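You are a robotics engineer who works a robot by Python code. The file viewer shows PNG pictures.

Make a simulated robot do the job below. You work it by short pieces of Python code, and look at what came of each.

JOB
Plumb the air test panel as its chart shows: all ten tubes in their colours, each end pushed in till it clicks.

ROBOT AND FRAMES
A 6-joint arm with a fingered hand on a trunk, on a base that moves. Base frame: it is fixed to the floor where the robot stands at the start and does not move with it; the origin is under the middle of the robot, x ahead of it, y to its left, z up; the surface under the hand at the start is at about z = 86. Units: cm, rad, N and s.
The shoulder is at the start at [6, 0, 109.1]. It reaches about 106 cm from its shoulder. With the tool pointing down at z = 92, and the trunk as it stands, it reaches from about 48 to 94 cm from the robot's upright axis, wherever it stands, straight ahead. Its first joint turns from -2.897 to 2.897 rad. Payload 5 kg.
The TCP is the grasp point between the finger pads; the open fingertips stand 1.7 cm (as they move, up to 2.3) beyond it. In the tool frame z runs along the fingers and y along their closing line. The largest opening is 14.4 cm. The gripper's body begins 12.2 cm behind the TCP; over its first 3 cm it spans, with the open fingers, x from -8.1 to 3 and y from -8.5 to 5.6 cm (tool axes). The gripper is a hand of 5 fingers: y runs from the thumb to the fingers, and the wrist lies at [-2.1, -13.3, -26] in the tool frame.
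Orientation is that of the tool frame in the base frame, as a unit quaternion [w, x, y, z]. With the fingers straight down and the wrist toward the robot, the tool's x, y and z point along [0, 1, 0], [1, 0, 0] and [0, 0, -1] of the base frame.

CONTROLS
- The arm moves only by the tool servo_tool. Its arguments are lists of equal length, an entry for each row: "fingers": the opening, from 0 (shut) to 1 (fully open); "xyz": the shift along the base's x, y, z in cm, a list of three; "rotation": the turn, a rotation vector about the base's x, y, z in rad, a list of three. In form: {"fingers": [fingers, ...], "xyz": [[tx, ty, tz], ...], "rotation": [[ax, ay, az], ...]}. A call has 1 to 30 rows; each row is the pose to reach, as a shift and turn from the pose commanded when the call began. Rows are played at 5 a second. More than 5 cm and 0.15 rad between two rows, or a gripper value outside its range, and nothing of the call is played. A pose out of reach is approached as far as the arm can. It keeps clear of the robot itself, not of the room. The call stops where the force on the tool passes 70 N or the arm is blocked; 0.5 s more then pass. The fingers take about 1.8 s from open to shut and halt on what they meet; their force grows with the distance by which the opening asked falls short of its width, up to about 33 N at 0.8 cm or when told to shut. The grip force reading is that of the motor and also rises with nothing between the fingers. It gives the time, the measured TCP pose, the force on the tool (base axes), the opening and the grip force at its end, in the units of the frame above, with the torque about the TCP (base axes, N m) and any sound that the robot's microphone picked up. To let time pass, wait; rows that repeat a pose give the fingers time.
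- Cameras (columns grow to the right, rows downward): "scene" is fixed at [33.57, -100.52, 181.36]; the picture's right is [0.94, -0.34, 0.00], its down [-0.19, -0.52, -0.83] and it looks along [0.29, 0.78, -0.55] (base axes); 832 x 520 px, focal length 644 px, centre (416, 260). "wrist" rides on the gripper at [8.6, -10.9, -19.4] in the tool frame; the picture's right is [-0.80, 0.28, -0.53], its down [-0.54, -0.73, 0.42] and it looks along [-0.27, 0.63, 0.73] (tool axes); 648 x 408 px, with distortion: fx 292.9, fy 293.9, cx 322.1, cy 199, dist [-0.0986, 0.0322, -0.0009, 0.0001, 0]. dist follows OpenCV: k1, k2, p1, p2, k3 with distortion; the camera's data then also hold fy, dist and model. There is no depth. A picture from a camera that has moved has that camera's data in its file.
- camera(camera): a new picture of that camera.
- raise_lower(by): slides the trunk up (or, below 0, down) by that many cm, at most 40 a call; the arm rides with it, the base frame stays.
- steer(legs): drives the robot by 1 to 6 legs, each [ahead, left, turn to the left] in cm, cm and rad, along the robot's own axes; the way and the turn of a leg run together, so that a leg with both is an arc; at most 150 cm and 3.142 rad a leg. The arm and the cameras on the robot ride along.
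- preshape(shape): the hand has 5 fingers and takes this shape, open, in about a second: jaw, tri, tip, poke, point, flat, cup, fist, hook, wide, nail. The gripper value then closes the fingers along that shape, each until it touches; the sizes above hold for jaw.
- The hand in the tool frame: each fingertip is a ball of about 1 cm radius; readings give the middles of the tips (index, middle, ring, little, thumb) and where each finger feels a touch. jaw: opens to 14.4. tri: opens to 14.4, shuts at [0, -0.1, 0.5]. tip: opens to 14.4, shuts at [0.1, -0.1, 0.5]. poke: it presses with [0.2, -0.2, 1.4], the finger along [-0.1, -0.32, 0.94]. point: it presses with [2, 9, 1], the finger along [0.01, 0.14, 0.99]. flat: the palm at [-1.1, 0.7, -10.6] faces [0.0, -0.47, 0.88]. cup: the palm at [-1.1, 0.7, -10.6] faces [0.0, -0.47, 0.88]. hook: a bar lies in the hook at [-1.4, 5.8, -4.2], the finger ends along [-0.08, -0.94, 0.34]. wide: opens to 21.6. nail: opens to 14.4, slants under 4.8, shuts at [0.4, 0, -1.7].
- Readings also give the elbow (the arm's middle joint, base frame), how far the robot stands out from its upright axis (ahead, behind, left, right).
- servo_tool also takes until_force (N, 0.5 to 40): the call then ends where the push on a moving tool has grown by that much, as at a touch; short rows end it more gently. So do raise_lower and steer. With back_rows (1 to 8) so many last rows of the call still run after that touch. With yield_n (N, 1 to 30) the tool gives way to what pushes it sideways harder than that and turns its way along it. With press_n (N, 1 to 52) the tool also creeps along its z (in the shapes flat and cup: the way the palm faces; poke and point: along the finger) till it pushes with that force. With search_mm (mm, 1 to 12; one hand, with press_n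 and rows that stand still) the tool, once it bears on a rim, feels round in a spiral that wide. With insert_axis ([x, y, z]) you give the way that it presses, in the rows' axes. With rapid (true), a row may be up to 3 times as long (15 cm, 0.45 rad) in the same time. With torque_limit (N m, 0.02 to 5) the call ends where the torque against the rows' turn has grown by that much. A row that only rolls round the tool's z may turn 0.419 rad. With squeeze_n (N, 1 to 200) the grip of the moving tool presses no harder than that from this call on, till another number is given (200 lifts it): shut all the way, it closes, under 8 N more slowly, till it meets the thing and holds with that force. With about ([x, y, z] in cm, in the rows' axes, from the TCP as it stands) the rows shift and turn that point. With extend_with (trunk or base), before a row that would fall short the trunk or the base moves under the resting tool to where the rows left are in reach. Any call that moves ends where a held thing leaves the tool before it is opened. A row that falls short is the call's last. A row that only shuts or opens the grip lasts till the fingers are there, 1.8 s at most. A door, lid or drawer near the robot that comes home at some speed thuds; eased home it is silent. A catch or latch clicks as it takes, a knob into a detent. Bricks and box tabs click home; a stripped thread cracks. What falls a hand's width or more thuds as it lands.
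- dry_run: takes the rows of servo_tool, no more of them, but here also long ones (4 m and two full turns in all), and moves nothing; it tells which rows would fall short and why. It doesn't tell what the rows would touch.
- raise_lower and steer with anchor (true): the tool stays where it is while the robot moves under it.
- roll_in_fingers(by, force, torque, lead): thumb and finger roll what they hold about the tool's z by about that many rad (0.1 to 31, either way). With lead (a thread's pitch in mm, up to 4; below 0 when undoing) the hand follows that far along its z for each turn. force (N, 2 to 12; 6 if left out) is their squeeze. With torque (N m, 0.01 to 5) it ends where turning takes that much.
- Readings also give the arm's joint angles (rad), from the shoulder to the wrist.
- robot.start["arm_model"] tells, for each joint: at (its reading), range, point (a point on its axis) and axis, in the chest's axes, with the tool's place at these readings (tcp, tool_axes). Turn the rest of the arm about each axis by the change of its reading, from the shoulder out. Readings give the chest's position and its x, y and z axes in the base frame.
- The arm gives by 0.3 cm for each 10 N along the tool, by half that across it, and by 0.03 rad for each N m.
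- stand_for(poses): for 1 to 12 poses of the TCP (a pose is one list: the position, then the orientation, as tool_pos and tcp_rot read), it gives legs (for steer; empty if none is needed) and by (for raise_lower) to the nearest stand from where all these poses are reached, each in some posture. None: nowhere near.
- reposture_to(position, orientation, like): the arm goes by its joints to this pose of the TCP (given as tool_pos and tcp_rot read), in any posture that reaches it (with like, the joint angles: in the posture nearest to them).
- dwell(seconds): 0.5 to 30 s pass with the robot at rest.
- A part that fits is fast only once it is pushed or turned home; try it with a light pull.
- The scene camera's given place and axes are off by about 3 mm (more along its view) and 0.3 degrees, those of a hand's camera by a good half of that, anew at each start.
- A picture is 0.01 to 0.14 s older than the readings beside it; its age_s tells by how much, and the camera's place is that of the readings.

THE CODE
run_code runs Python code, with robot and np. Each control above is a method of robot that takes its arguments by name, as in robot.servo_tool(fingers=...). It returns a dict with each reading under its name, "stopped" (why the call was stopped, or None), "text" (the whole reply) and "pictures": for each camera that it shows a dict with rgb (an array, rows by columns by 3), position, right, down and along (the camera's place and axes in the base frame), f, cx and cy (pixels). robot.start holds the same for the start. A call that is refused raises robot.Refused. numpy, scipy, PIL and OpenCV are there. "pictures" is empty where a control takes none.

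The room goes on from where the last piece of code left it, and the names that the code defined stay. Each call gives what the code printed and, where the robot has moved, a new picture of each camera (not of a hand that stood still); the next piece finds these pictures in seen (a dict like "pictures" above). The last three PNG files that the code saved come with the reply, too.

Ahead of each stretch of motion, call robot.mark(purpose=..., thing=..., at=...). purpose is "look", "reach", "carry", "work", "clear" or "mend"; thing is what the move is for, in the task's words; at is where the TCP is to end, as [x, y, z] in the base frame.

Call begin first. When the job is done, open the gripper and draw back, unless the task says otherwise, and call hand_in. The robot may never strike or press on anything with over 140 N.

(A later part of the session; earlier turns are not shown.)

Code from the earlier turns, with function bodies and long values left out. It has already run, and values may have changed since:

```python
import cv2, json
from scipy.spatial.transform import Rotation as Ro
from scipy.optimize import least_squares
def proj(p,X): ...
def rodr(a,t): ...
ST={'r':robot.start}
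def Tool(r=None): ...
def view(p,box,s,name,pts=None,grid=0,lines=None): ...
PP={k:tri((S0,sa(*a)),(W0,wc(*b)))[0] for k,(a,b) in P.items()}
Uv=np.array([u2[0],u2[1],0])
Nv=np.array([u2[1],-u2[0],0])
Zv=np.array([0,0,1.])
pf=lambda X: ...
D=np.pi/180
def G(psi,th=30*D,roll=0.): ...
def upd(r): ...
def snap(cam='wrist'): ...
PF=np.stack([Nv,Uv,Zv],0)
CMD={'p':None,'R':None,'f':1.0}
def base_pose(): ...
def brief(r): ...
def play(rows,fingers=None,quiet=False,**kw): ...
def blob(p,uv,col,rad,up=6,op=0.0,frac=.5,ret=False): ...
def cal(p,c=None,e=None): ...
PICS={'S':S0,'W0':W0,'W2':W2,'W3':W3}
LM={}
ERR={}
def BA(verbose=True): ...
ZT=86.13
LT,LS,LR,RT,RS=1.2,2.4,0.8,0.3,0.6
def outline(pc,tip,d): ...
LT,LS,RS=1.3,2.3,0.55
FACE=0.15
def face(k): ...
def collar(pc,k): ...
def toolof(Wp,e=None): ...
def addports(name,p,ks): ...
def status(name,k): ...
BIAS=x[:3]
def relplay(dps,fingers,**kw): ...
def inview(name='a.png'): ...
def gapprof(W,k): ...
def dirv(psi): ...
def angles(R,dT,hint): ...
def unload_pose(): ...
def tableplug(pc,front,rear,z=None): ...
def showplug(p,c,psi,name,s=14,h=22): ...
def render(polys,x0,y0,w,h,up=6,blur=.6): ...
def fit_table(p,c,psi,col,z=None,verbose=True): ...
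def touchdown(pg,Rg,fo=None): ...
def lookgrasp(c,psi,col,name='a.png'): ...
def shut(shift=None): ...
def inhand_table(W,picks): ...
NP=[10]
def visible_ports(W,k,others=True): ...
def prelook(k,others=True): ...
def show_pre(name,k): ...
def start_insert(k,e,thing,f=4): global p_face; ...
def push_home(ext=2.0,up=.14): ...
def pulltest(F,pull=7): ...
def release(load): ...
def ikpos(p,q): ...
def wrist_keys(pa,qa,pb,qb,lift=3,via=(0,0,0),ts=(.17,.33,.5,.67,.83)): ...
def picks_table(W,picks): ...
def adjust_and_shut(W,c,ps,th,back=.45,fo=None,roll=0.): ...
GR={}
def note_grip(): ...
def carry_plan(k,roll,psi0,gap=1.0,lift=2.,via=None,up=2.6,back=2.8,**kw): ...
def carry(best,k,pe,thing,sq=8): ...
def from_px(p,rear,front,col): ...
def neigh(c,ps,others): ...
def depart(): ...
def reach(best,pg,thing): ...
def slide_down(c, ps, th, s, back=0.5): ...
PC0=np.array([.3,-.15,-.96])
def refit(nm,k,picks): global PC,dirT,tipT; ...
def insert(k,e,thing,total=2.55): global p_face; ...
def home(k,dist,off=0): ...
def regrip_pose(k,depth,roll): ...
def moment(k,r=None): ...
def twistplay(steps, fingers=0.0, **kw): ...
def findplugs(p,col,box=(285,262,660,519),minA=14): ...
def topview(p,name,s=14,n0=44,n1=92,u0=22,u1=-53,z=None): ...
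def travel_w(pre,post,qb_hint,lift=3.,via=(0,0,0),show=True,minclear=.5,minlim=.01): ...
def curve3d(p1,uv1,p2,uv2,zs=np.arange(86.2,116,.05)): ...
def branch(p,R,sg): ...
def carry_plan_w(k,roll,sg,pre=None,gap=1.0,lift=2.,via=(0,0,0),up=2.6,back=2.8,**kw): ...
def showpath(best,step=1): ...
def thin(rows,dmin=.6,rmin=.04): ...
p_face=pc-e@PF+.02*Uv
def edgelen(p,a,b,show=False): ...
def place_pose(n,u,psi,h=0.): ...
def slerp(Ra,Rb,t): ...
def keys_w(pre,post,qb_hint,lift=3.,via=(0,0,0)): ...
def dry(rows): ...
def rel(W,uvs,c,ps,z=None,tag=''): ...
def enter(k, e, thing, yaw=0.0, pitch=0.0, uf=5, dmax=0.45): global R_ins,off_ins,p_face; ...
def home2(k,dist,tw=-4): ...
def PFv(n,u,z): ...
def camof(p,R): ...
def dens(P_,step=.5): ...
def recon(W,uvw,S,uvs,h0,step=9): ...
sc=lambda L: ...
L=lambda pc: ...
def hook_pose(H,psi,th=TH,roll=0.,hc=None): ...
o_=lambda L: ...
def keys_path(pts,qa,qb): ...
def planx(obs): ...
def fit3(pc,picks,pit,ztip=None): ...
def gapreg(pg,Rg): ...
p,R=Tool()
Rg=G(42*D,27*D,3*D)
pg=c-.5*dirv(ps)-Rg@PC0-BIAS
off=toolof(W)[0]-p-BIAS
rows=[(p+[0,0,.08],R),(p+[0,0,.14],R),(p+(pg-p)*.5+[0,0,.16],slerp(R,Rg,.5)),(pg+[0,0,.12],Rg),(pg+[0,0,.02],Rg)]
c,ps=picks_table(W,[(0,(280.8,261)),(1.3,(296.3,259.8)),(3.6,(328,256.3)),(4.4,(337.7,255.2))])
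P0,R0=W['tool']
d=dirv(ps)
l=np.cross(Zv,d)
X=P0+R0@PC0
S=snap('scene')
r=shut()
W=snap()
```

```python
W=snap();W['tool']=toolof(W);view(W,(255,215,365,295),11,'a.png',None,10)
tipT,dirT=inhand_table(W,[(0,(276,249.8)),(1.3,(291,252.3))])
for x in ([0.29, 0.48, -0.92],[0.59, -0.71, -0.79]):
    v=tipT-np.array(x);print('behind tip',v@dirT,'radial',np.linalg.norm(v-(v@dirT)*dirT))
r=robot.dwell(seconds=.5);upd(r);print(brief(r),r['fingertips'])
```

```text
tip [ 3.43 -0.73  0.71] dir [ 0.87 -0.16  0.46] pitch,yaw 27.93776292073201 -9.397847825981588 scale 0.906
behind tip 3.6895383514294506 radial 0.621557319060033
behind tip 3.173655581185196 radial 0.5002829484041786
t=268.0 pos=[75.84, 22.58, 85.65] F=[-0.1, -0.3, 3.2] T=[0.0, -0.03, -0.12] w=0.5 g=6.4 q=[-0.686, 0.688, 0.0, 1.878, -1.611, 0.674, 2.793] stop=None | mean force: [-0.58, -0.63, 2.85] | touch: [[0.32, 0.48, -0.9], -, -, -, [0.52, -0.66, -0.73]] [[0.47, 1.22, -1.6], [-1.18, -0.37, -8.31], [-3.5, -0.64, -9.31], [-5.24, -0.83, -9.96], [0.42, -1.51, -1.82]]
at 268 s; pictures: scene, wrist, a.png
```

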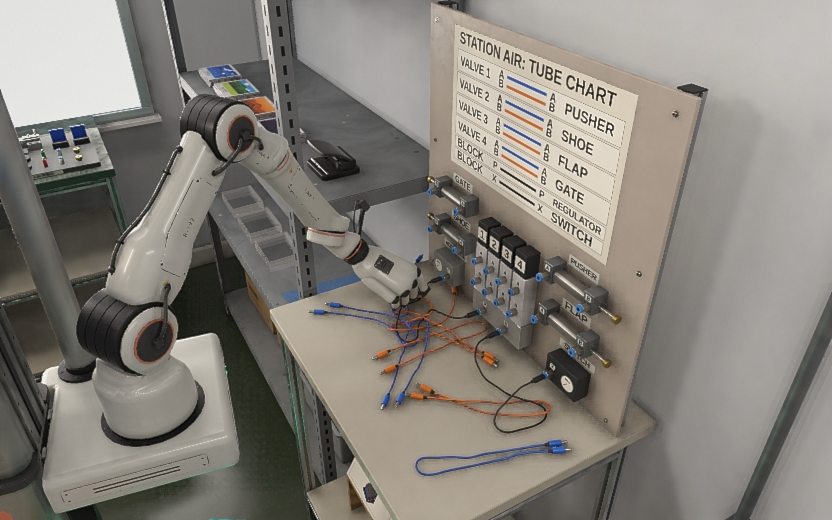

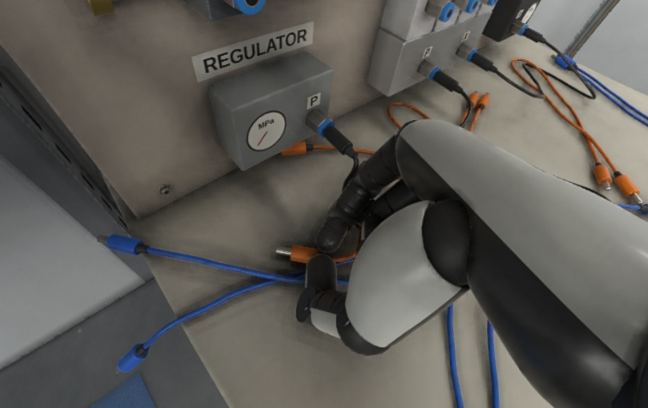

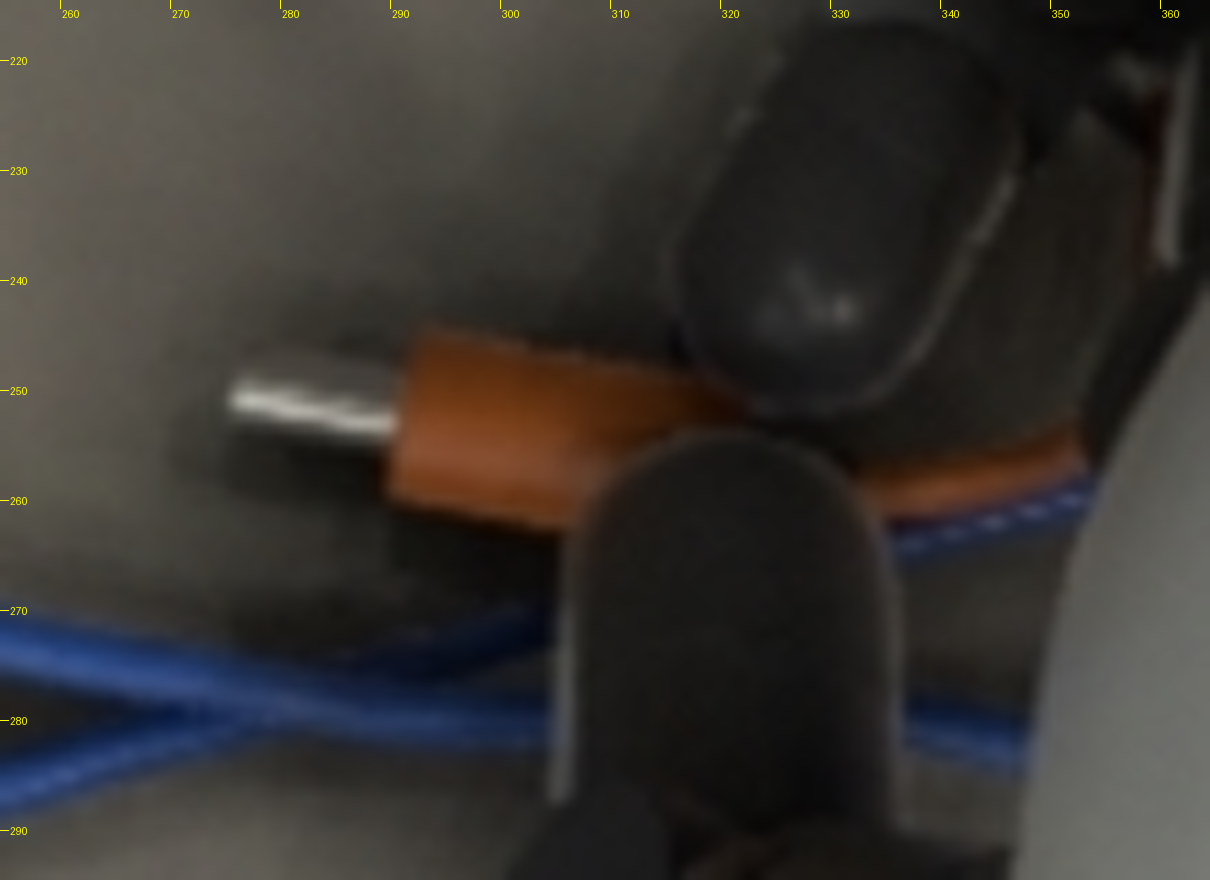

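```python
tipT=np.array([3.3,-.68,.62]);dirT=np.array([.875,-.15,.46]);dirT/=np.linalg.norm(dirT)
note_grip()
p,R=Tool()
pre=[(p,R),(p-.6*Nv+[0,0,.6],R),(p-1.8*Nv+.3*Uv+[0,0,2.0],rodr(Zv,-3*D)@R),(p-2.6*Nv+.4*Uv+[0,0,4.5],rodr(Zv,-7*D)@R)]
best,pe=carry_plan_w('shoeB',30,+1,pre=pre,lift=.5,via=-1.0*Nv)
showpath(best)
```

```text
{'w': 0.5, 'c': array([ 0.24, -0.16, -0.99]), 'pitch': np.float64(0.4840067865512714), 'yaw': np.float64(-0.15058913813495414)}
at full depth [-0.59  0.58  0.    1.46 -0.69  1.13  2.29] [(1.8, 'gateB:thb3'), (3.0, 'parts:thb2'), (3.6, 'shoeB:thb2'), (4.6, 'shoeA:pip')]
{'ok': True, 'n': 11, 'lim': 0.21, 'minj6': 0.68, 'clear': (1.0, 'reg:pip'), 'qend': array([-0.61,  0.52,  0.  ,  1.56, -0.69,  1.09,  2.33])}
[77.3  9.9 87.7] psi 50 pitch 0 [-0.7   0.66  0.    1.9  -1.59  0.69  2.78] (1.8, 'reg:pip')
[75.9 10.2 90.3] psi 45 pitch 0 [-0.74  0.6   0.    1.91 -1.47  0.79  2.7 ] (2.3, 'post:wrist')
[75.5 10.2 92.8] psi 39 pitch 1 [-0.75  0.56  0.    1.89 -1.35  0.85  2.64] (1.5, 'post:wrist')
[75.5 10.1 94.9] psi 34 pitch 2 [-0.75  0.52  0.    1.86 -1.23  0.89  2.59] (1.4, 'post:wrist')
[75.6 10.1 96.8] psi 29 pitch 3 [-0.74  0.5   0.    1.83 -1.11  0.93  2.54] (1.4, 'post:wrist')
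[75.9 10.1 98.5] psi 24 pitch 3 [-0.72  0.47  0.    1.79 -1.01  0.97  2.5 ] (1.9, 'post:wrist')
[ 76.3  10.  100.1] psi 19 pitch 2 [-0.7   0.46  0.    1.75 -0.9   1.    2.46] (2.8, 'post:wrist')
[ 76.9  10.  101.5] psi 14 pitch 1 [-0.67  0.45  0.    1.7  -0.8   1.04  2.42] (4.2, 'post:wrist')
[ 77.4   9.9 102.9] psi 10 pitch 0 [-0.64  0.45  0.    1.66 -0.7   1.07  2.38] (5.9, 'post:wrist')
[ 79.4   9.9 102.5] psi 9 pitch -0 [-0.62  0.5   0.    1.59 -0.69  1.08  2.35] (5.4, 'gateB:thb3')
[ 80.5   9.9 102.5] psi 9 pitch -0 [-0.61  0.52  0.    1.56 -0.69  1.09  2.33] (4.4, 'gateB:thb3')
at 268 s; pictures: none, as the robot has not moved
```

```python
pre=[(p,R),(p-.6*Nv+[0,0,.6],R),(p-1.8*Nv+.1*Uv+[0,0,2.0],rodr(Zv,-2*D)@R),(p-2.5*Nv+[0,0,4.5],rodr(dirv(50*D),5*D)@rodr(Zv,-4*D)@R)]
best,pe=carry_plan_w('shoeB',30,+1,pre=pre,lift=.5,via=-.8*Uv)
robot.mark(purpose='carry',thing='orange tube end to SHOE B',at=pe.tolist());CMD['p']=None
r=play([(p-.3*Nv+[0,0,.3],R)]+best[0],0.0,squeeze_n=7);print(r['fingertips'])
nm,W=prelook('shoeB')
```

```text
at full depth [-0.59  0.58  0.    1.46 -0.69  1.13  2.29] [(1.8, 'gateB:thb3'), (3.0, 'parts:thb2'), (3.6, 'shoeB:thb2'), (4.6, 'shoeA:pip')]
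{'ok': True, 'n': 11, 'lim': 0.21, 'minj6': 0.68, 'clear': (1.0, 'reg:pip'), 'qend': array([-0.61,  0.52,  0.  ,  1.56, -0.69,  1.09,  2.33])}
t=270.8 pos=[77.77, 23.42, 101.5] F=[0.0, -1.6, -1.3] T=[0.04, -0.03, 0.01] w=0.33 g=7.1 q=[-0.611, 0.517, 0.0, 1.564, -0.686, 1.091, 2.327] stop=None | touch: [[0.38, 0.52, -0.63], -, -, -, [0.83, -0.68, -0.69]] | joints allow a turn about the tool's z of: [2.094, -1.222]
[[0.51, 1.2, -1.54], [-1.24, -0.22, -8.35], [-3.5, -0.64, -9.31], [-5.24, -0.83, -9.96], [0.32, -1.33, -1.81]]
shoeB [0.15 0.44] area ratio 0.87
gateB [0.07 1.01] area ratio 1.01
gateA [ 0.41 -0.08] area ratio 0.99
shoeA [0.48 0.  ] area ratio 0.97
pose err [ 0.02 -0.02 -0.02]
model px tip [277.4  249.62] front [293.92 252.6 ] end [333.45 259.59]
tip rel port (n,u,z) [-1.06  0.02 -0.01] dir yaw,pitch [ 0.24 -0.07]
at 271 s; pictures: scene, wrist, a.png
```

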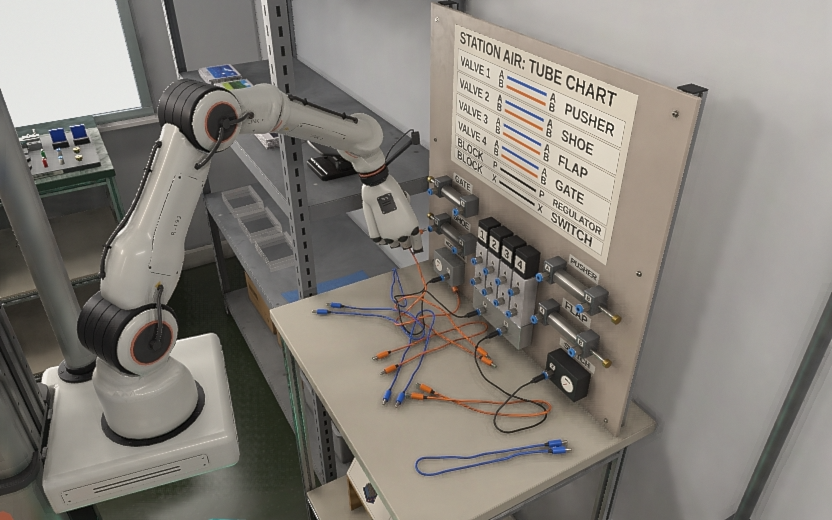

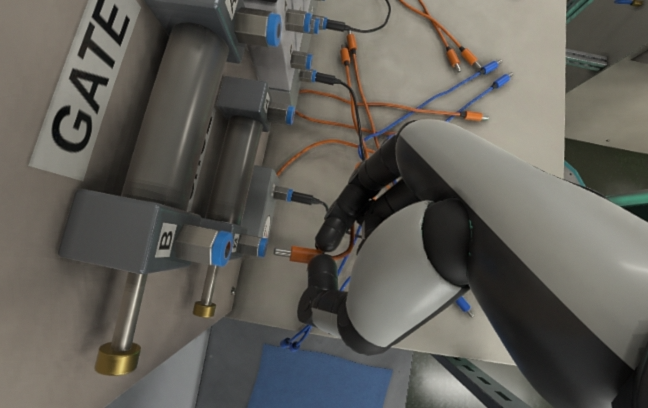

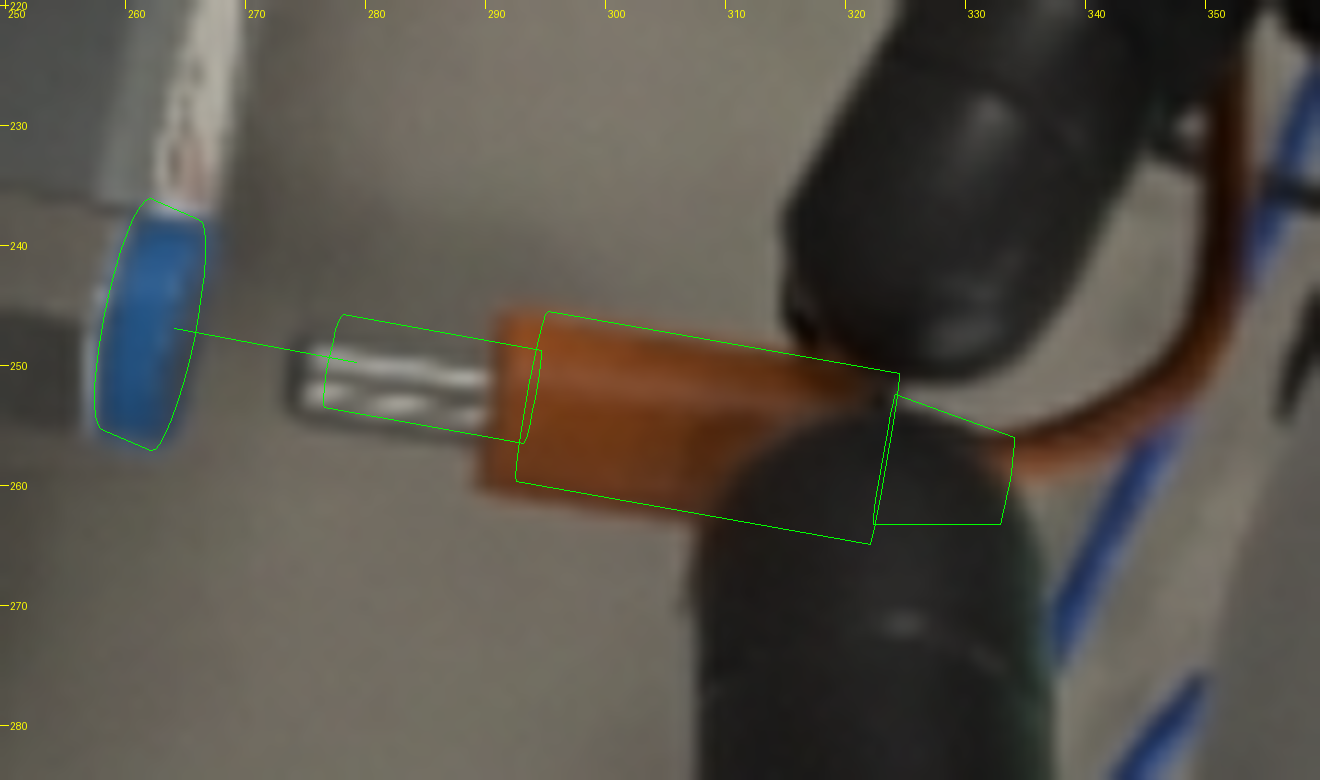

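```python
e=refit(nm,'shoeB',[(0,(274,250.5)),(1.3,(290,253.2))])
S=snap('scene');Sc=cal(S);P0,R0=toolof(PICS[nm],ERR.get(nm))
view(S,(405,212,450,245),24,'b.png',None,10,outline(Sc,P0+R0@tipT,R0@dirT)+collar(Sc,'shoeB'))
view(S,(405,212,450,245),24,'c.png',None,10)
```

```text
tip [ 3.42 -0.72  1.  ] dir [ 0.83 -0.15  0.54] pitch,yaw [33.08 -8.37] res [-0.27  0.33  0.3  -0.52 -0.14 -0.3   0.14  0.47  0.06]
model px tip [273.86 250.66] front [290.15 252.94] end [329.73 258.32]
tip rel port (n,u,z) [-0.77  0.16 -0.26] dir yaw,pitch [ 2.7  -4.76]
at 271 s; pictures: a.png, b.png, c.png
```

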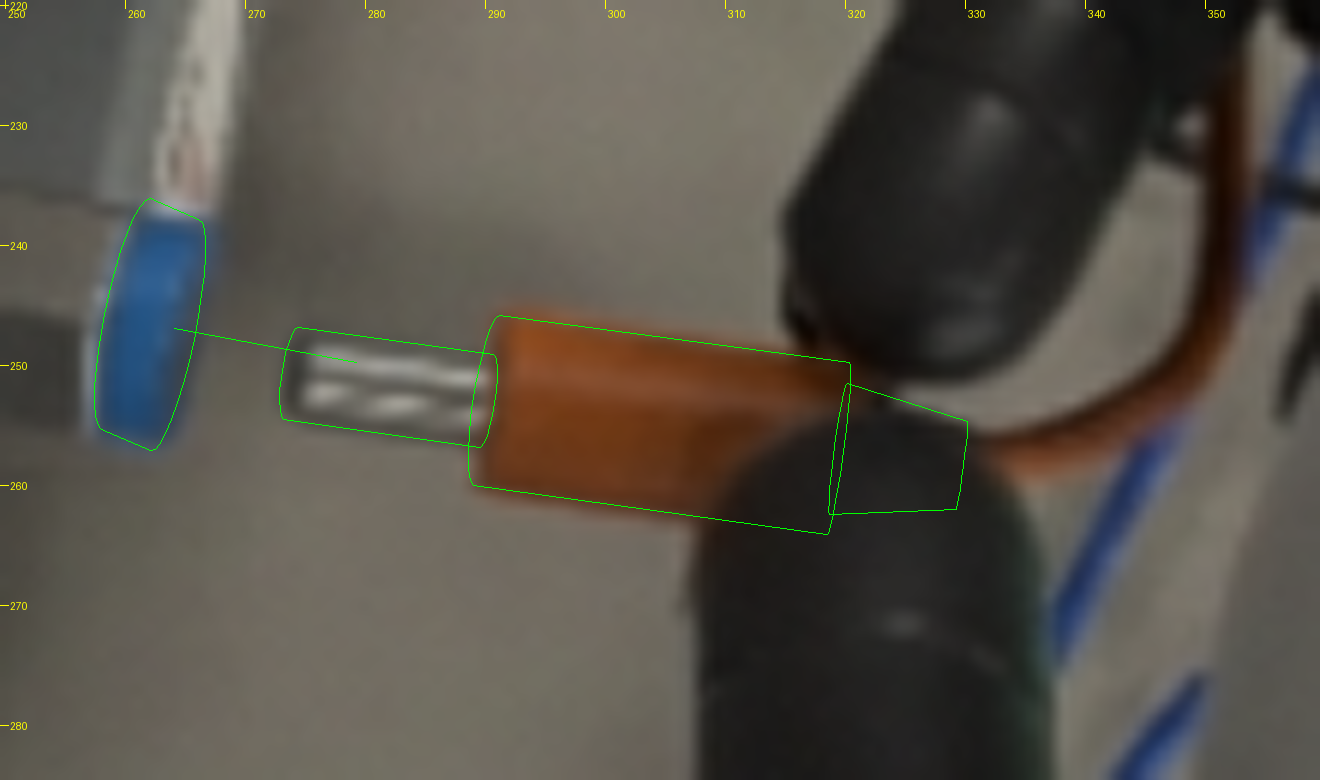

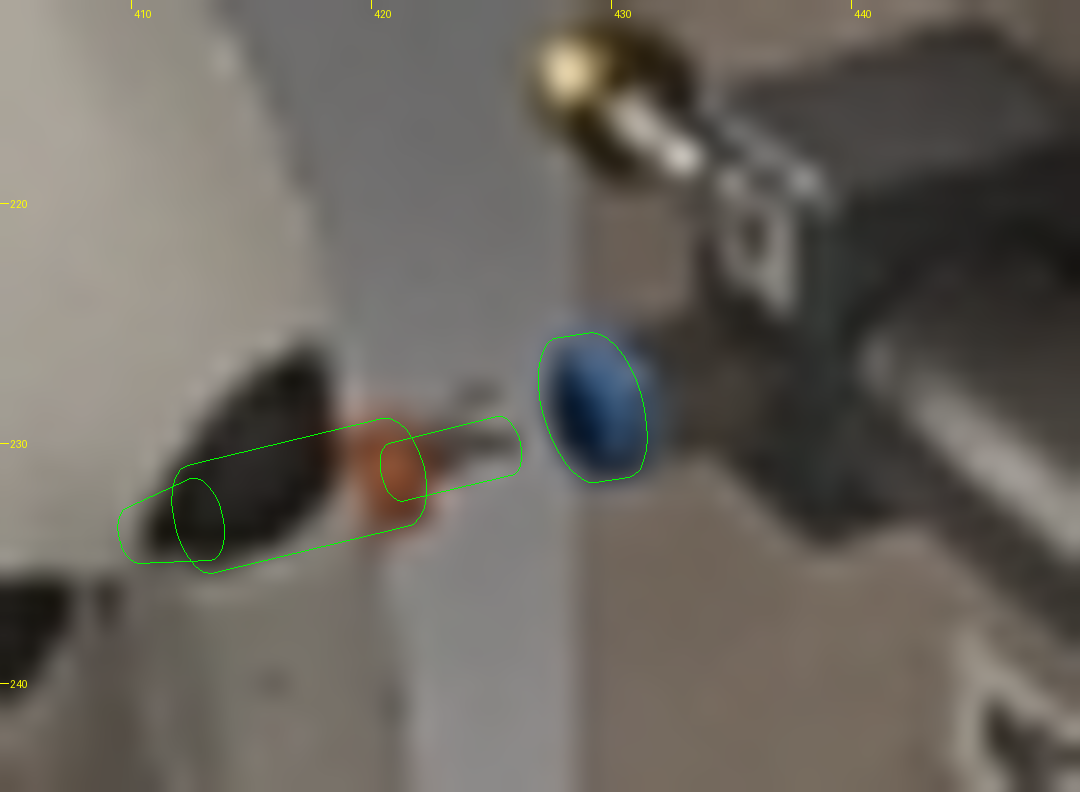

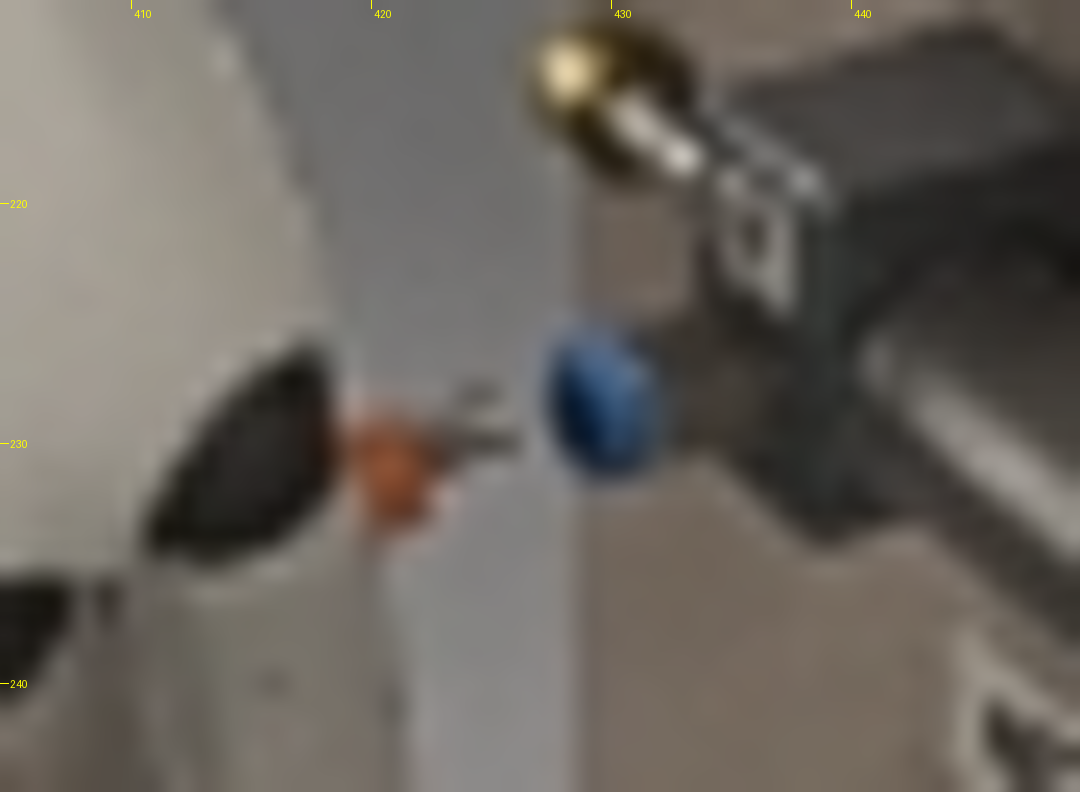

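```python
def scene_off(S,k):
    pc=cal(S);z=(LM[k]-pc['position'])@pc['along'];b=blob(S,proj(pc,LM[k]),'blue',max(3,.6*S['f']/z),up=4)
    m=cv2.moments(collar(pc,k)[0]);return b[0]-np.array([m['m10'],m['m01']])/m['m00']
def fit2(nm,k,wp,S=None,sp=(),nc=-.88,so=None,sg=.06):
    global tipT,dirT
    W=PICS[nm];Wc=cal(W,e=ERR.get(nm));P0,R0=toolof(W,ERR.get(nm))
    if S is not None:
        Sc=cal(S);so=scene_off(S,k) if so is None else np.array(so)
    mk=lambda x:(x[:3],np.array([np.cos(x[3])*np.cos(x[4]),np.sin(x[4]),np.sin(x[3])*np.cos(x[4])]))
    pcn=PC0+(nc+.99)*np.array([-.454,0,.891])
    def res(x):
        t,d=mk(x);o=[]
        for s,uv in wp: o+=list((proj(Wc,P0+R0@(t-s*d))-uv)/.5)
        for s,uv in sp: o+=list((proj(Sc,P0+R0@(t-s*d))+so-uv)/.3)
        c=t-d*((t-pcn)@d);o+=list((c-pcn)/sg);o+=[(x[3]-GR['pitch'])/.2,(x[4]-GR['yaw'])/.1];return o
    s=least_squares(res,[2.6,-.2,.2,.44,0]);tipT,dirT=mk(s.x);print('tip',tipT,'pitch,yaw',s.x[3:]/D,'res',s.fun.round(1),'so',so)
    if S is not None:
        u=proj(Sc,face(k));view(S,(u[0]-24,u[1]-14,u[0]+12,u[1]+14),26,'b.png',None,10,[o+so for o in outline(Sc,P0+R0@tipT,R0@dirT)+collar(Sc,k)])
    return show_pre(nm,k)
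e=fit2(nm,'shoeB',[(0,(274.2,250.5)),(1.3,(290.3,253.0))],S,[(0,(425.6,228.6)),(1.3,(421.7,230.7))])
```

```text
tip [ 3.49 -0.83  0.76] pitch,yaw [ 26.51 -10.89] res [-0.6 -0.   0.5  0.1  1.1  0.7 -1.3 -0.9  0.   0.3  0.  -0.1 -0.4] so [ 0.41 -0.39]
model px tip [273.9  250.48] front [290.55 253.05] end [330.1  259.02]
tip rel port (n,u,z) [-0.81  0.13  0.02] dir yaw,pitch [1.6 2.1]
at 271 s; pictures: b.png, a.png
```

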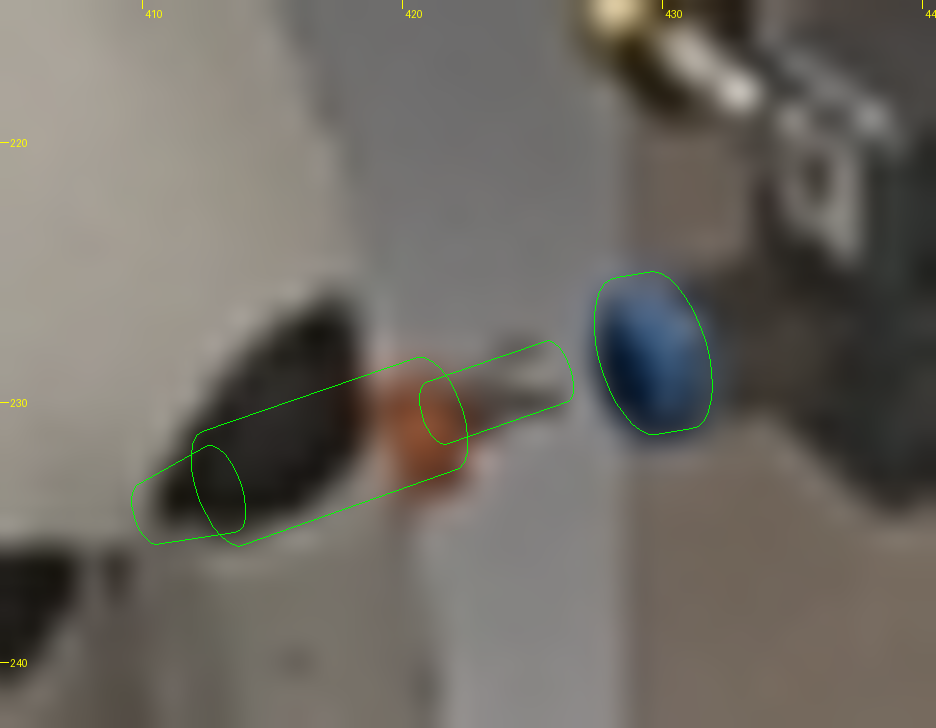

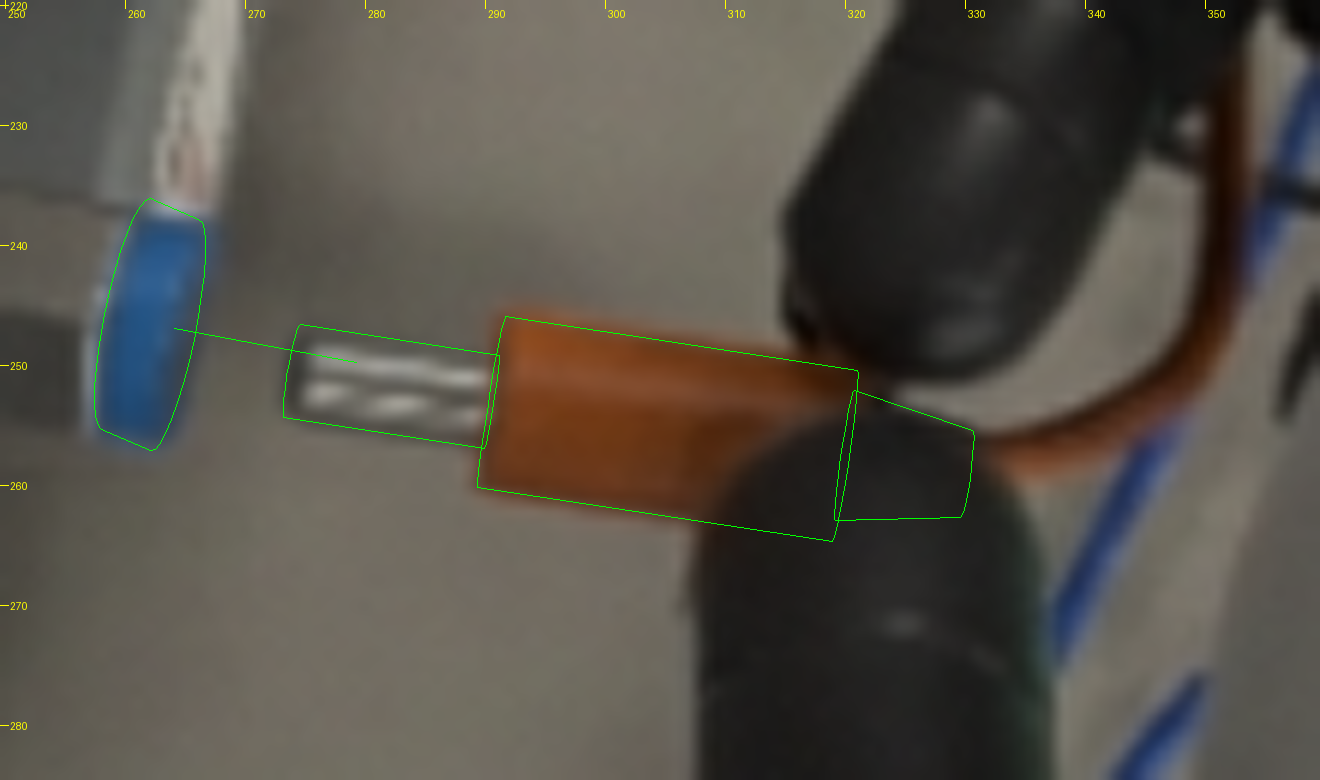

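```python
def enter(k,e,thing,yaw=0.,pitch=0.,uf=5,dmax=.85):
    global p_face,R_ins,off_ins
    pc,Rc_=base_pose(); off_ins=Tool()[0]-pc
    dR=rodr(Zv,-yaw*D)@rodr(Uv,pitch*D); R_ins=dR@Rc_; t=Rc_@tipT
    p_face=pc-e@PF+.02*Uv+t-dR@t
    robot.mark(purpose='work',thing=thing,at=(p_face+1.3*Nv).tolist())
    ss=[s for s in (-.6,-.3,-.08,.12,.3,.48,.66,.85,1.05) if e[0]+.15<s<=dmax]
    r=play([(p_face+s*Nv,R_ins) for s in ss],0.0,until_force=uf)
    dep=(Tool()[0]-off_ins-p_face)@PF.T; F=PF@r['ft_force']; print('depth',dep,'F',F,r['fingertips'])
    rim=(r['stopped'] and dep[0]<.24) or (dep[0]<.15 and F[0]<-3)
    if rim: print('RIM')
    return r,dep,rim
r,dep,rim=enter('shoeB',e+[0,0,-.02],'orange tube end into SHOE B',yaw=1.6,pitch=2.5)
W=inview('a.png');S=snap('scene');view(S,(405,212,450,245),24,'b.png',None,10)
```

```text
t=272.8 pos=[78.6, 23.5, 101.54] F=[0.1, -0.2, -0.4] T=[0.0, -0.02, 0.02] w=0.1 g=7.3 q=[-0.602, 0.562, 0.0, 1.477, -0.675, 1.18, 2.272] stop=stopped in row 7: the force on the tool changed by as much as was asked; the commanded pose now lies on the row's line, as far along as the tool got | joints allow a turn about the tool's z of: [1.92, -1.396] | heard: thud | stopped in row 7: the force on the tool changed by as much as was asked; the commanded pose now lies on the row's line, as far along as the tool got
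depth [ 0.06 -0.05 -0.12] F [ 0.07 -0.21 -0.4 ] [[0.47, 0.77, -1.83], [-1.24, -0.22, -8.35], [-3.5, -0.64, -9.31], [-5.24, -0.83, -9.96], [0.28, -1.0, -1.89]]
RIM
at 273 s; pictures: scene, wrist, a.png, b.png
```

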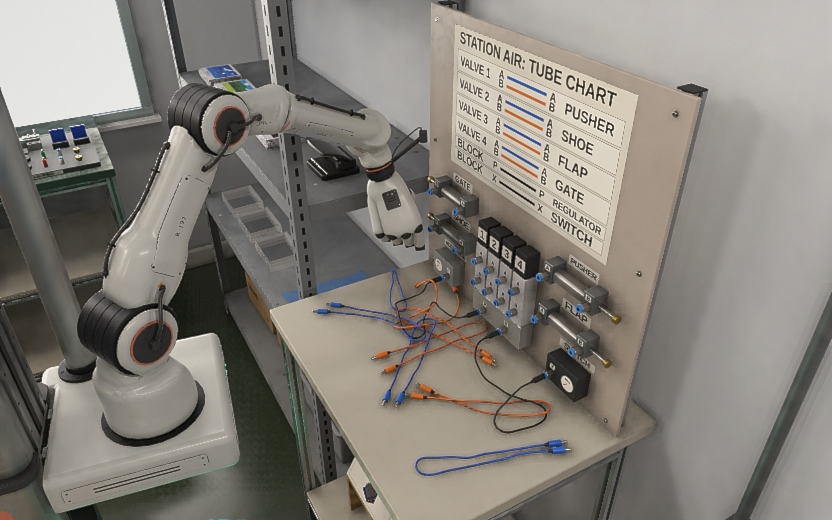

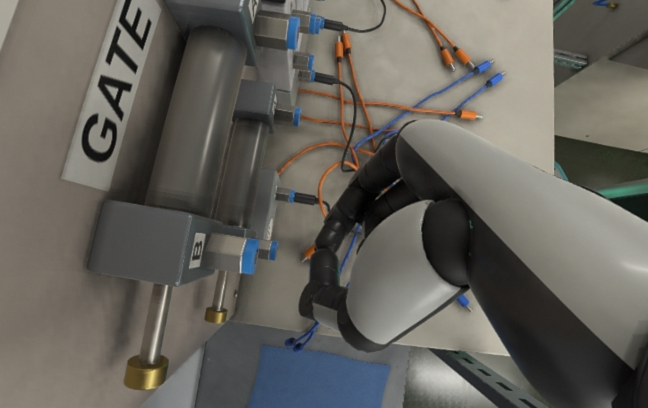

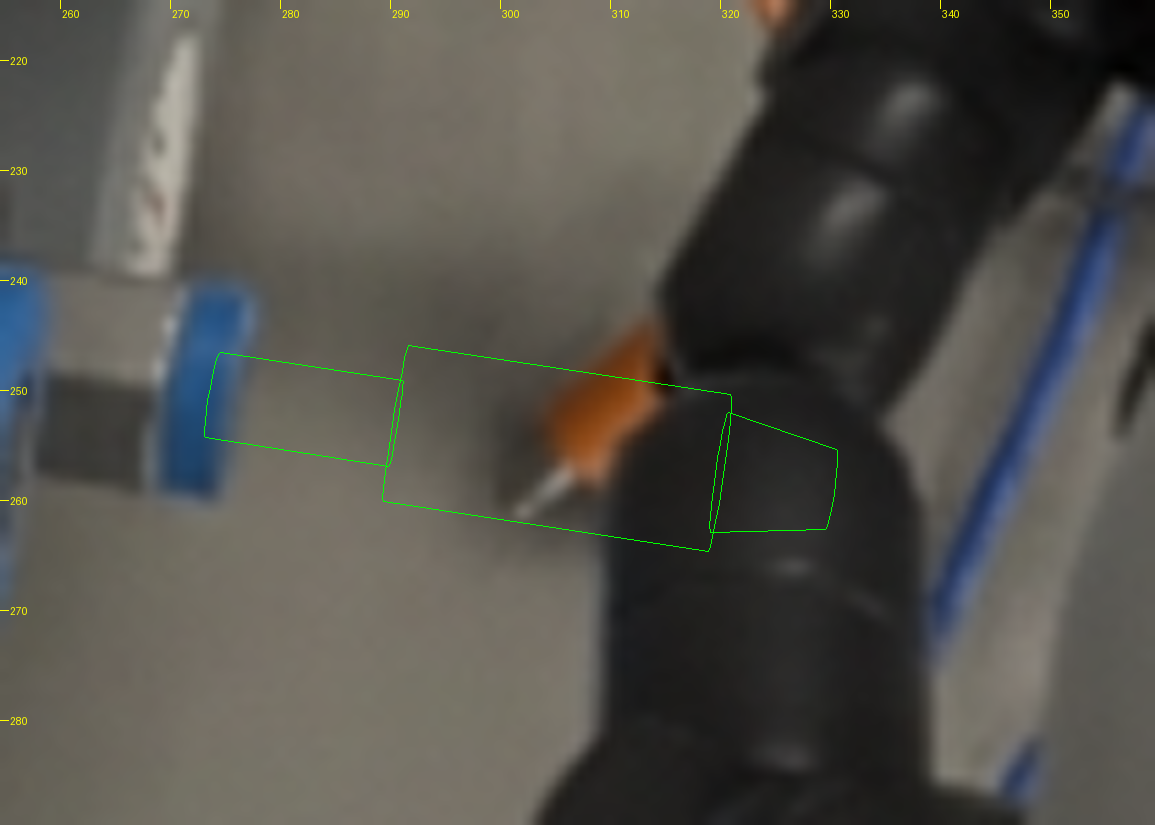

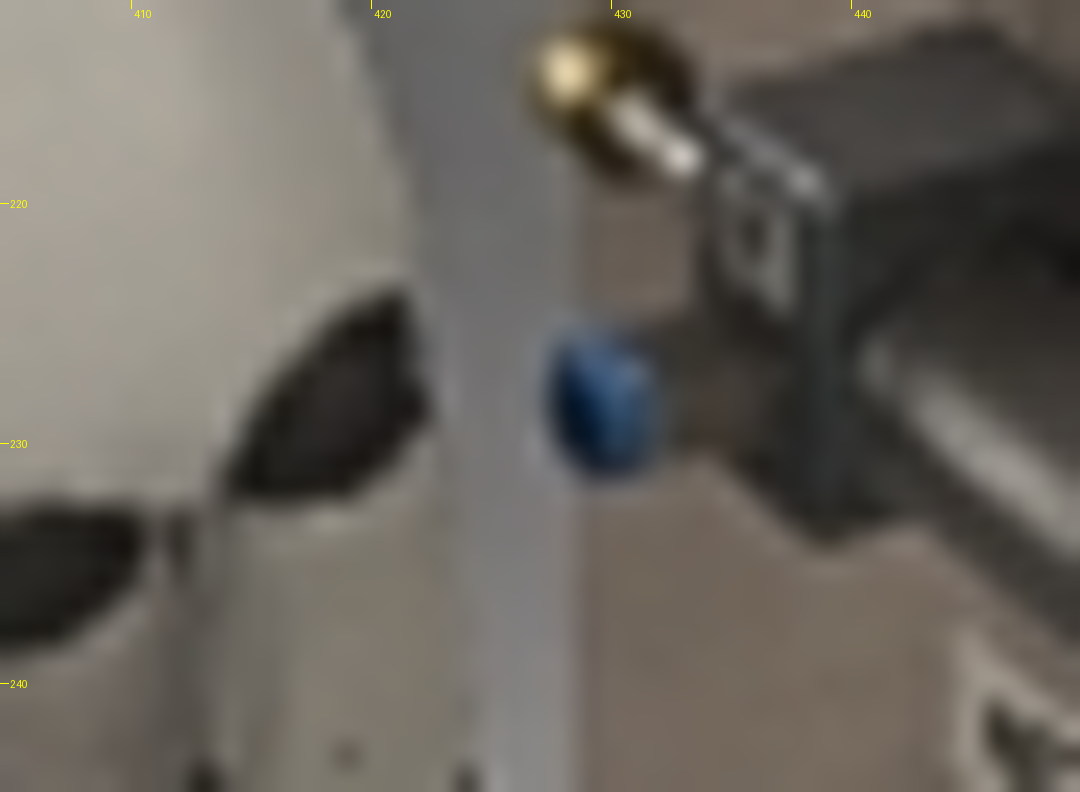

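```python
W=snap();W['tool']=toolof(W);NP[0]+=1;nm2='W%d'%NP[0]
addports(nm2,W,visible_ports(W,'shoeB'));BA(False);print(ERR.get(nm2))
status(nm2,'shoeB')
p,R=Tool();print('reading-based tip',PF@(p+R@tipT+BIAS-face('shoeB')),'rot err',Ro.from_matrix(R@R_ins.T).as_rotvec()@PF.T/D)
P0,R0=toolof(W,ERR.get(nm2));print('cam vs reading',PF@(P0-p),Ro.from_matrix(R0@R.T).as_rotvec()@PF.T/D)
S=snap('scene');topview(S,'c.png')
view(S,(370,130,470,260),8,'a.png',None,10)
view(W,(200,20,520,370),3,'b.png',None,20)
print({k:pf(v).round(2) for k,v in LM.items() if k in PP},FACE,RT,RS)
```

```text
shoeB [-0.85 -0.85] area ratio 0.97
gateB [-1.7  -1.06] area ratio 1.04
gateA [-1.06 -1.  ] area ratio 1.02
shoeA [-0.46 -0.89] area ratio 1.03
[-0.05  0.02 -0.01  0.    0.    0.  ]
tip rel port (n,u,z) [ 0.1   0.04 -0.08] dir yaw,pitch [ 0.04 -0.32]
reading-based tip [ 0.04  0.03 -0.13] rot err [-0.05  0.05  0.4 ]
cam vs reading [0.23 0.11 0.08] [ 0.12 -0.06 -0.12]
{'gateB': array([ 85.23,  10.02, 112.49]), 'gateA': array([ 85.22,  -0.99, 112.49]), 'shoeB': array([ 85.23,  10.01, 102.52]), 'shoeA': array([ 85.22,  -1.01, 102.52]), 'reg': array([85.23,  4.  , 91.83]), '1A': array([ 85.21,  -8.89, 103.99]), '1B': array([85.22, -8.88, 98.49]), '2A': array([ 85.22, -13.31, 103.99]), '2B': array([ 85.22, -13.3 ,  98.49]), 'P': array([ 85.22, -11.49,  91.8 ]), 'X': array([ 85.23, -19.5 ,  91.8 ]), 'sw': array([ 85.21, -35.  ,  91.82]), '3A': array([ 85.22, -17.7 , 103.99]), '3B': array([ 85.22, -17.7 ,  98.49]), '4A': array([ 85.21, -22.11, 103.99]), '4B': array([ 85.22, -22.11,  98.49]), 'pushA': array([ 85.21, -29.91, 112.49]), 'pushB': array([ 85.21, -41.  , 112.5 ]), 'flapA': array([ 85.2 , -30.02, 102.52]), 'flapB': array([ 85.21, -40.99, 102.51])} 0.15 0.3 0.55
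at 273 s; pictures: c.png, a.png, b.png
```

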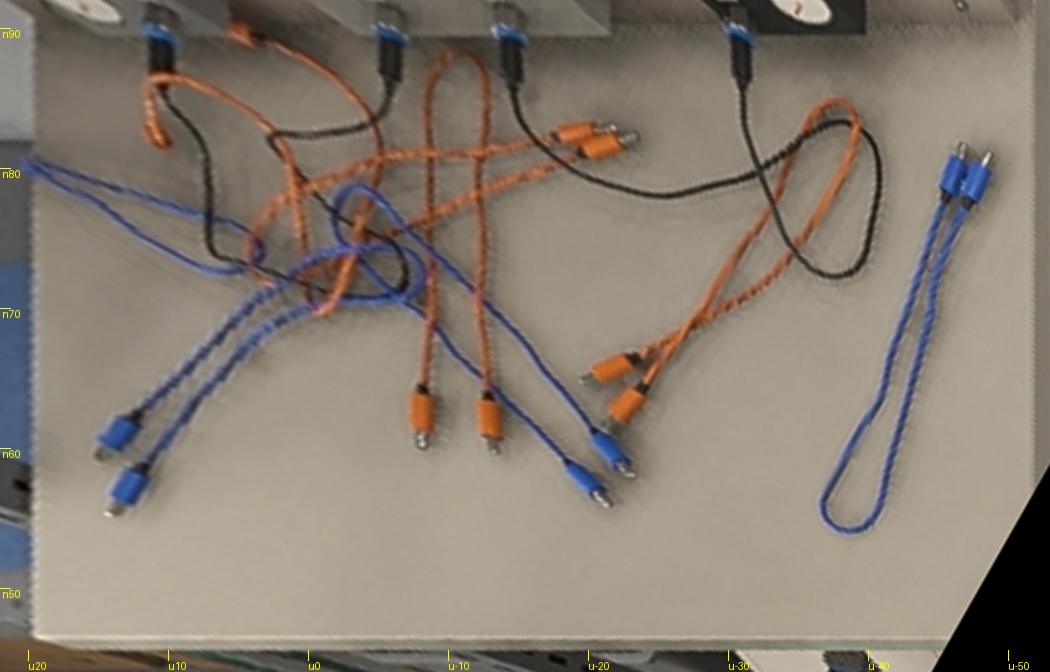

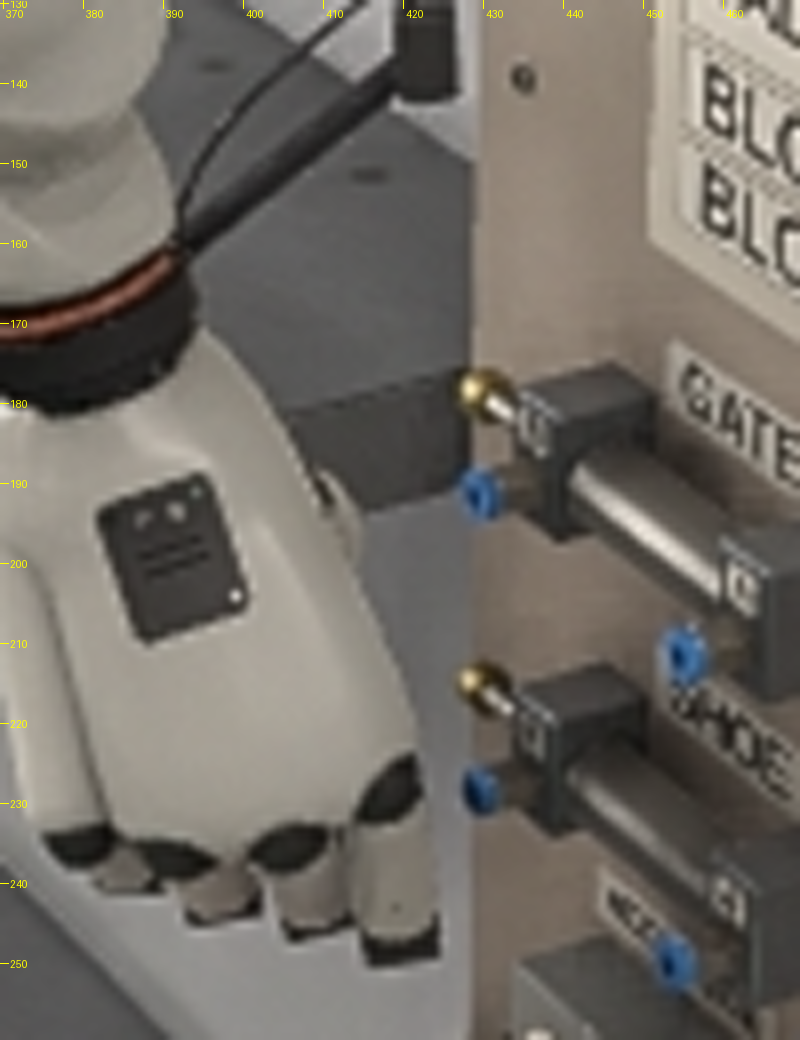

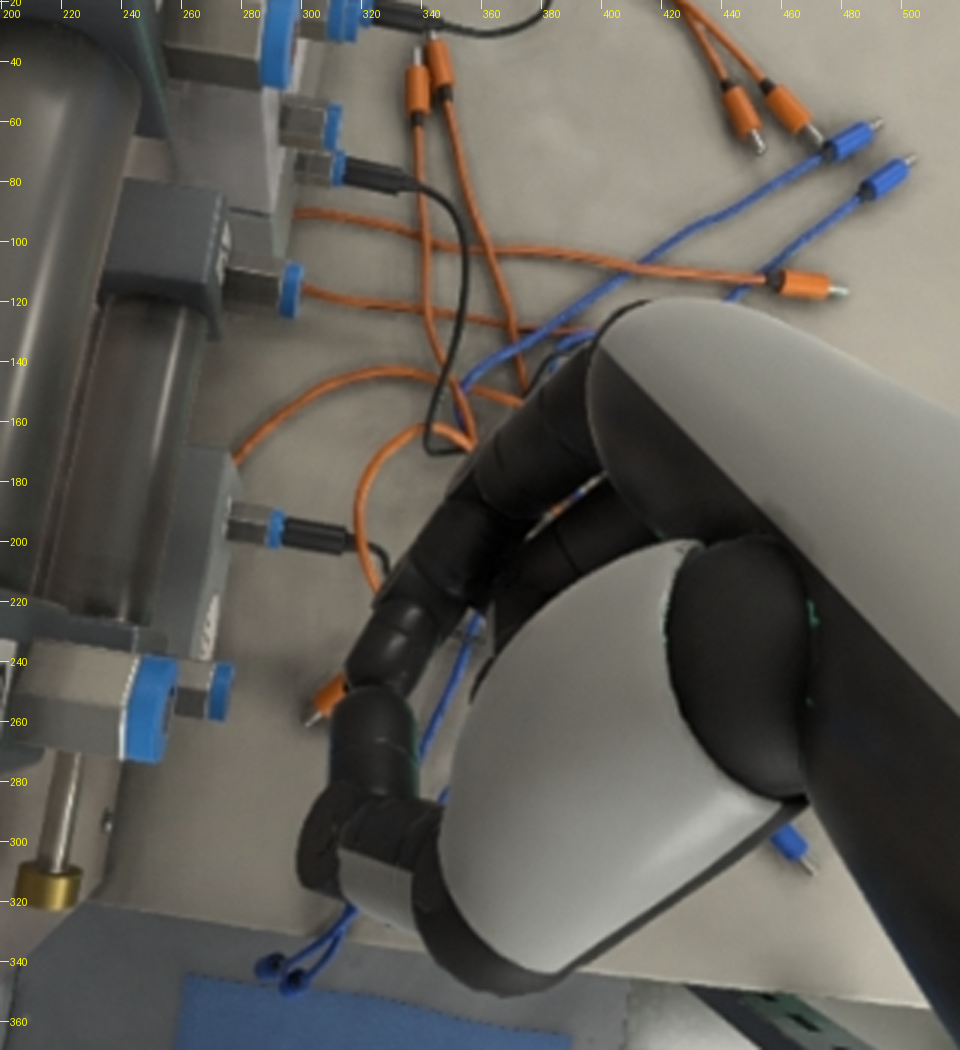

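```python
view(S,(405,268,455,318),20,'a.png',None,10)
view(W,(290,150,365,275),8,'b.png',None,10)
```

```text
at 273 s; pictures: a.png, b.png
```

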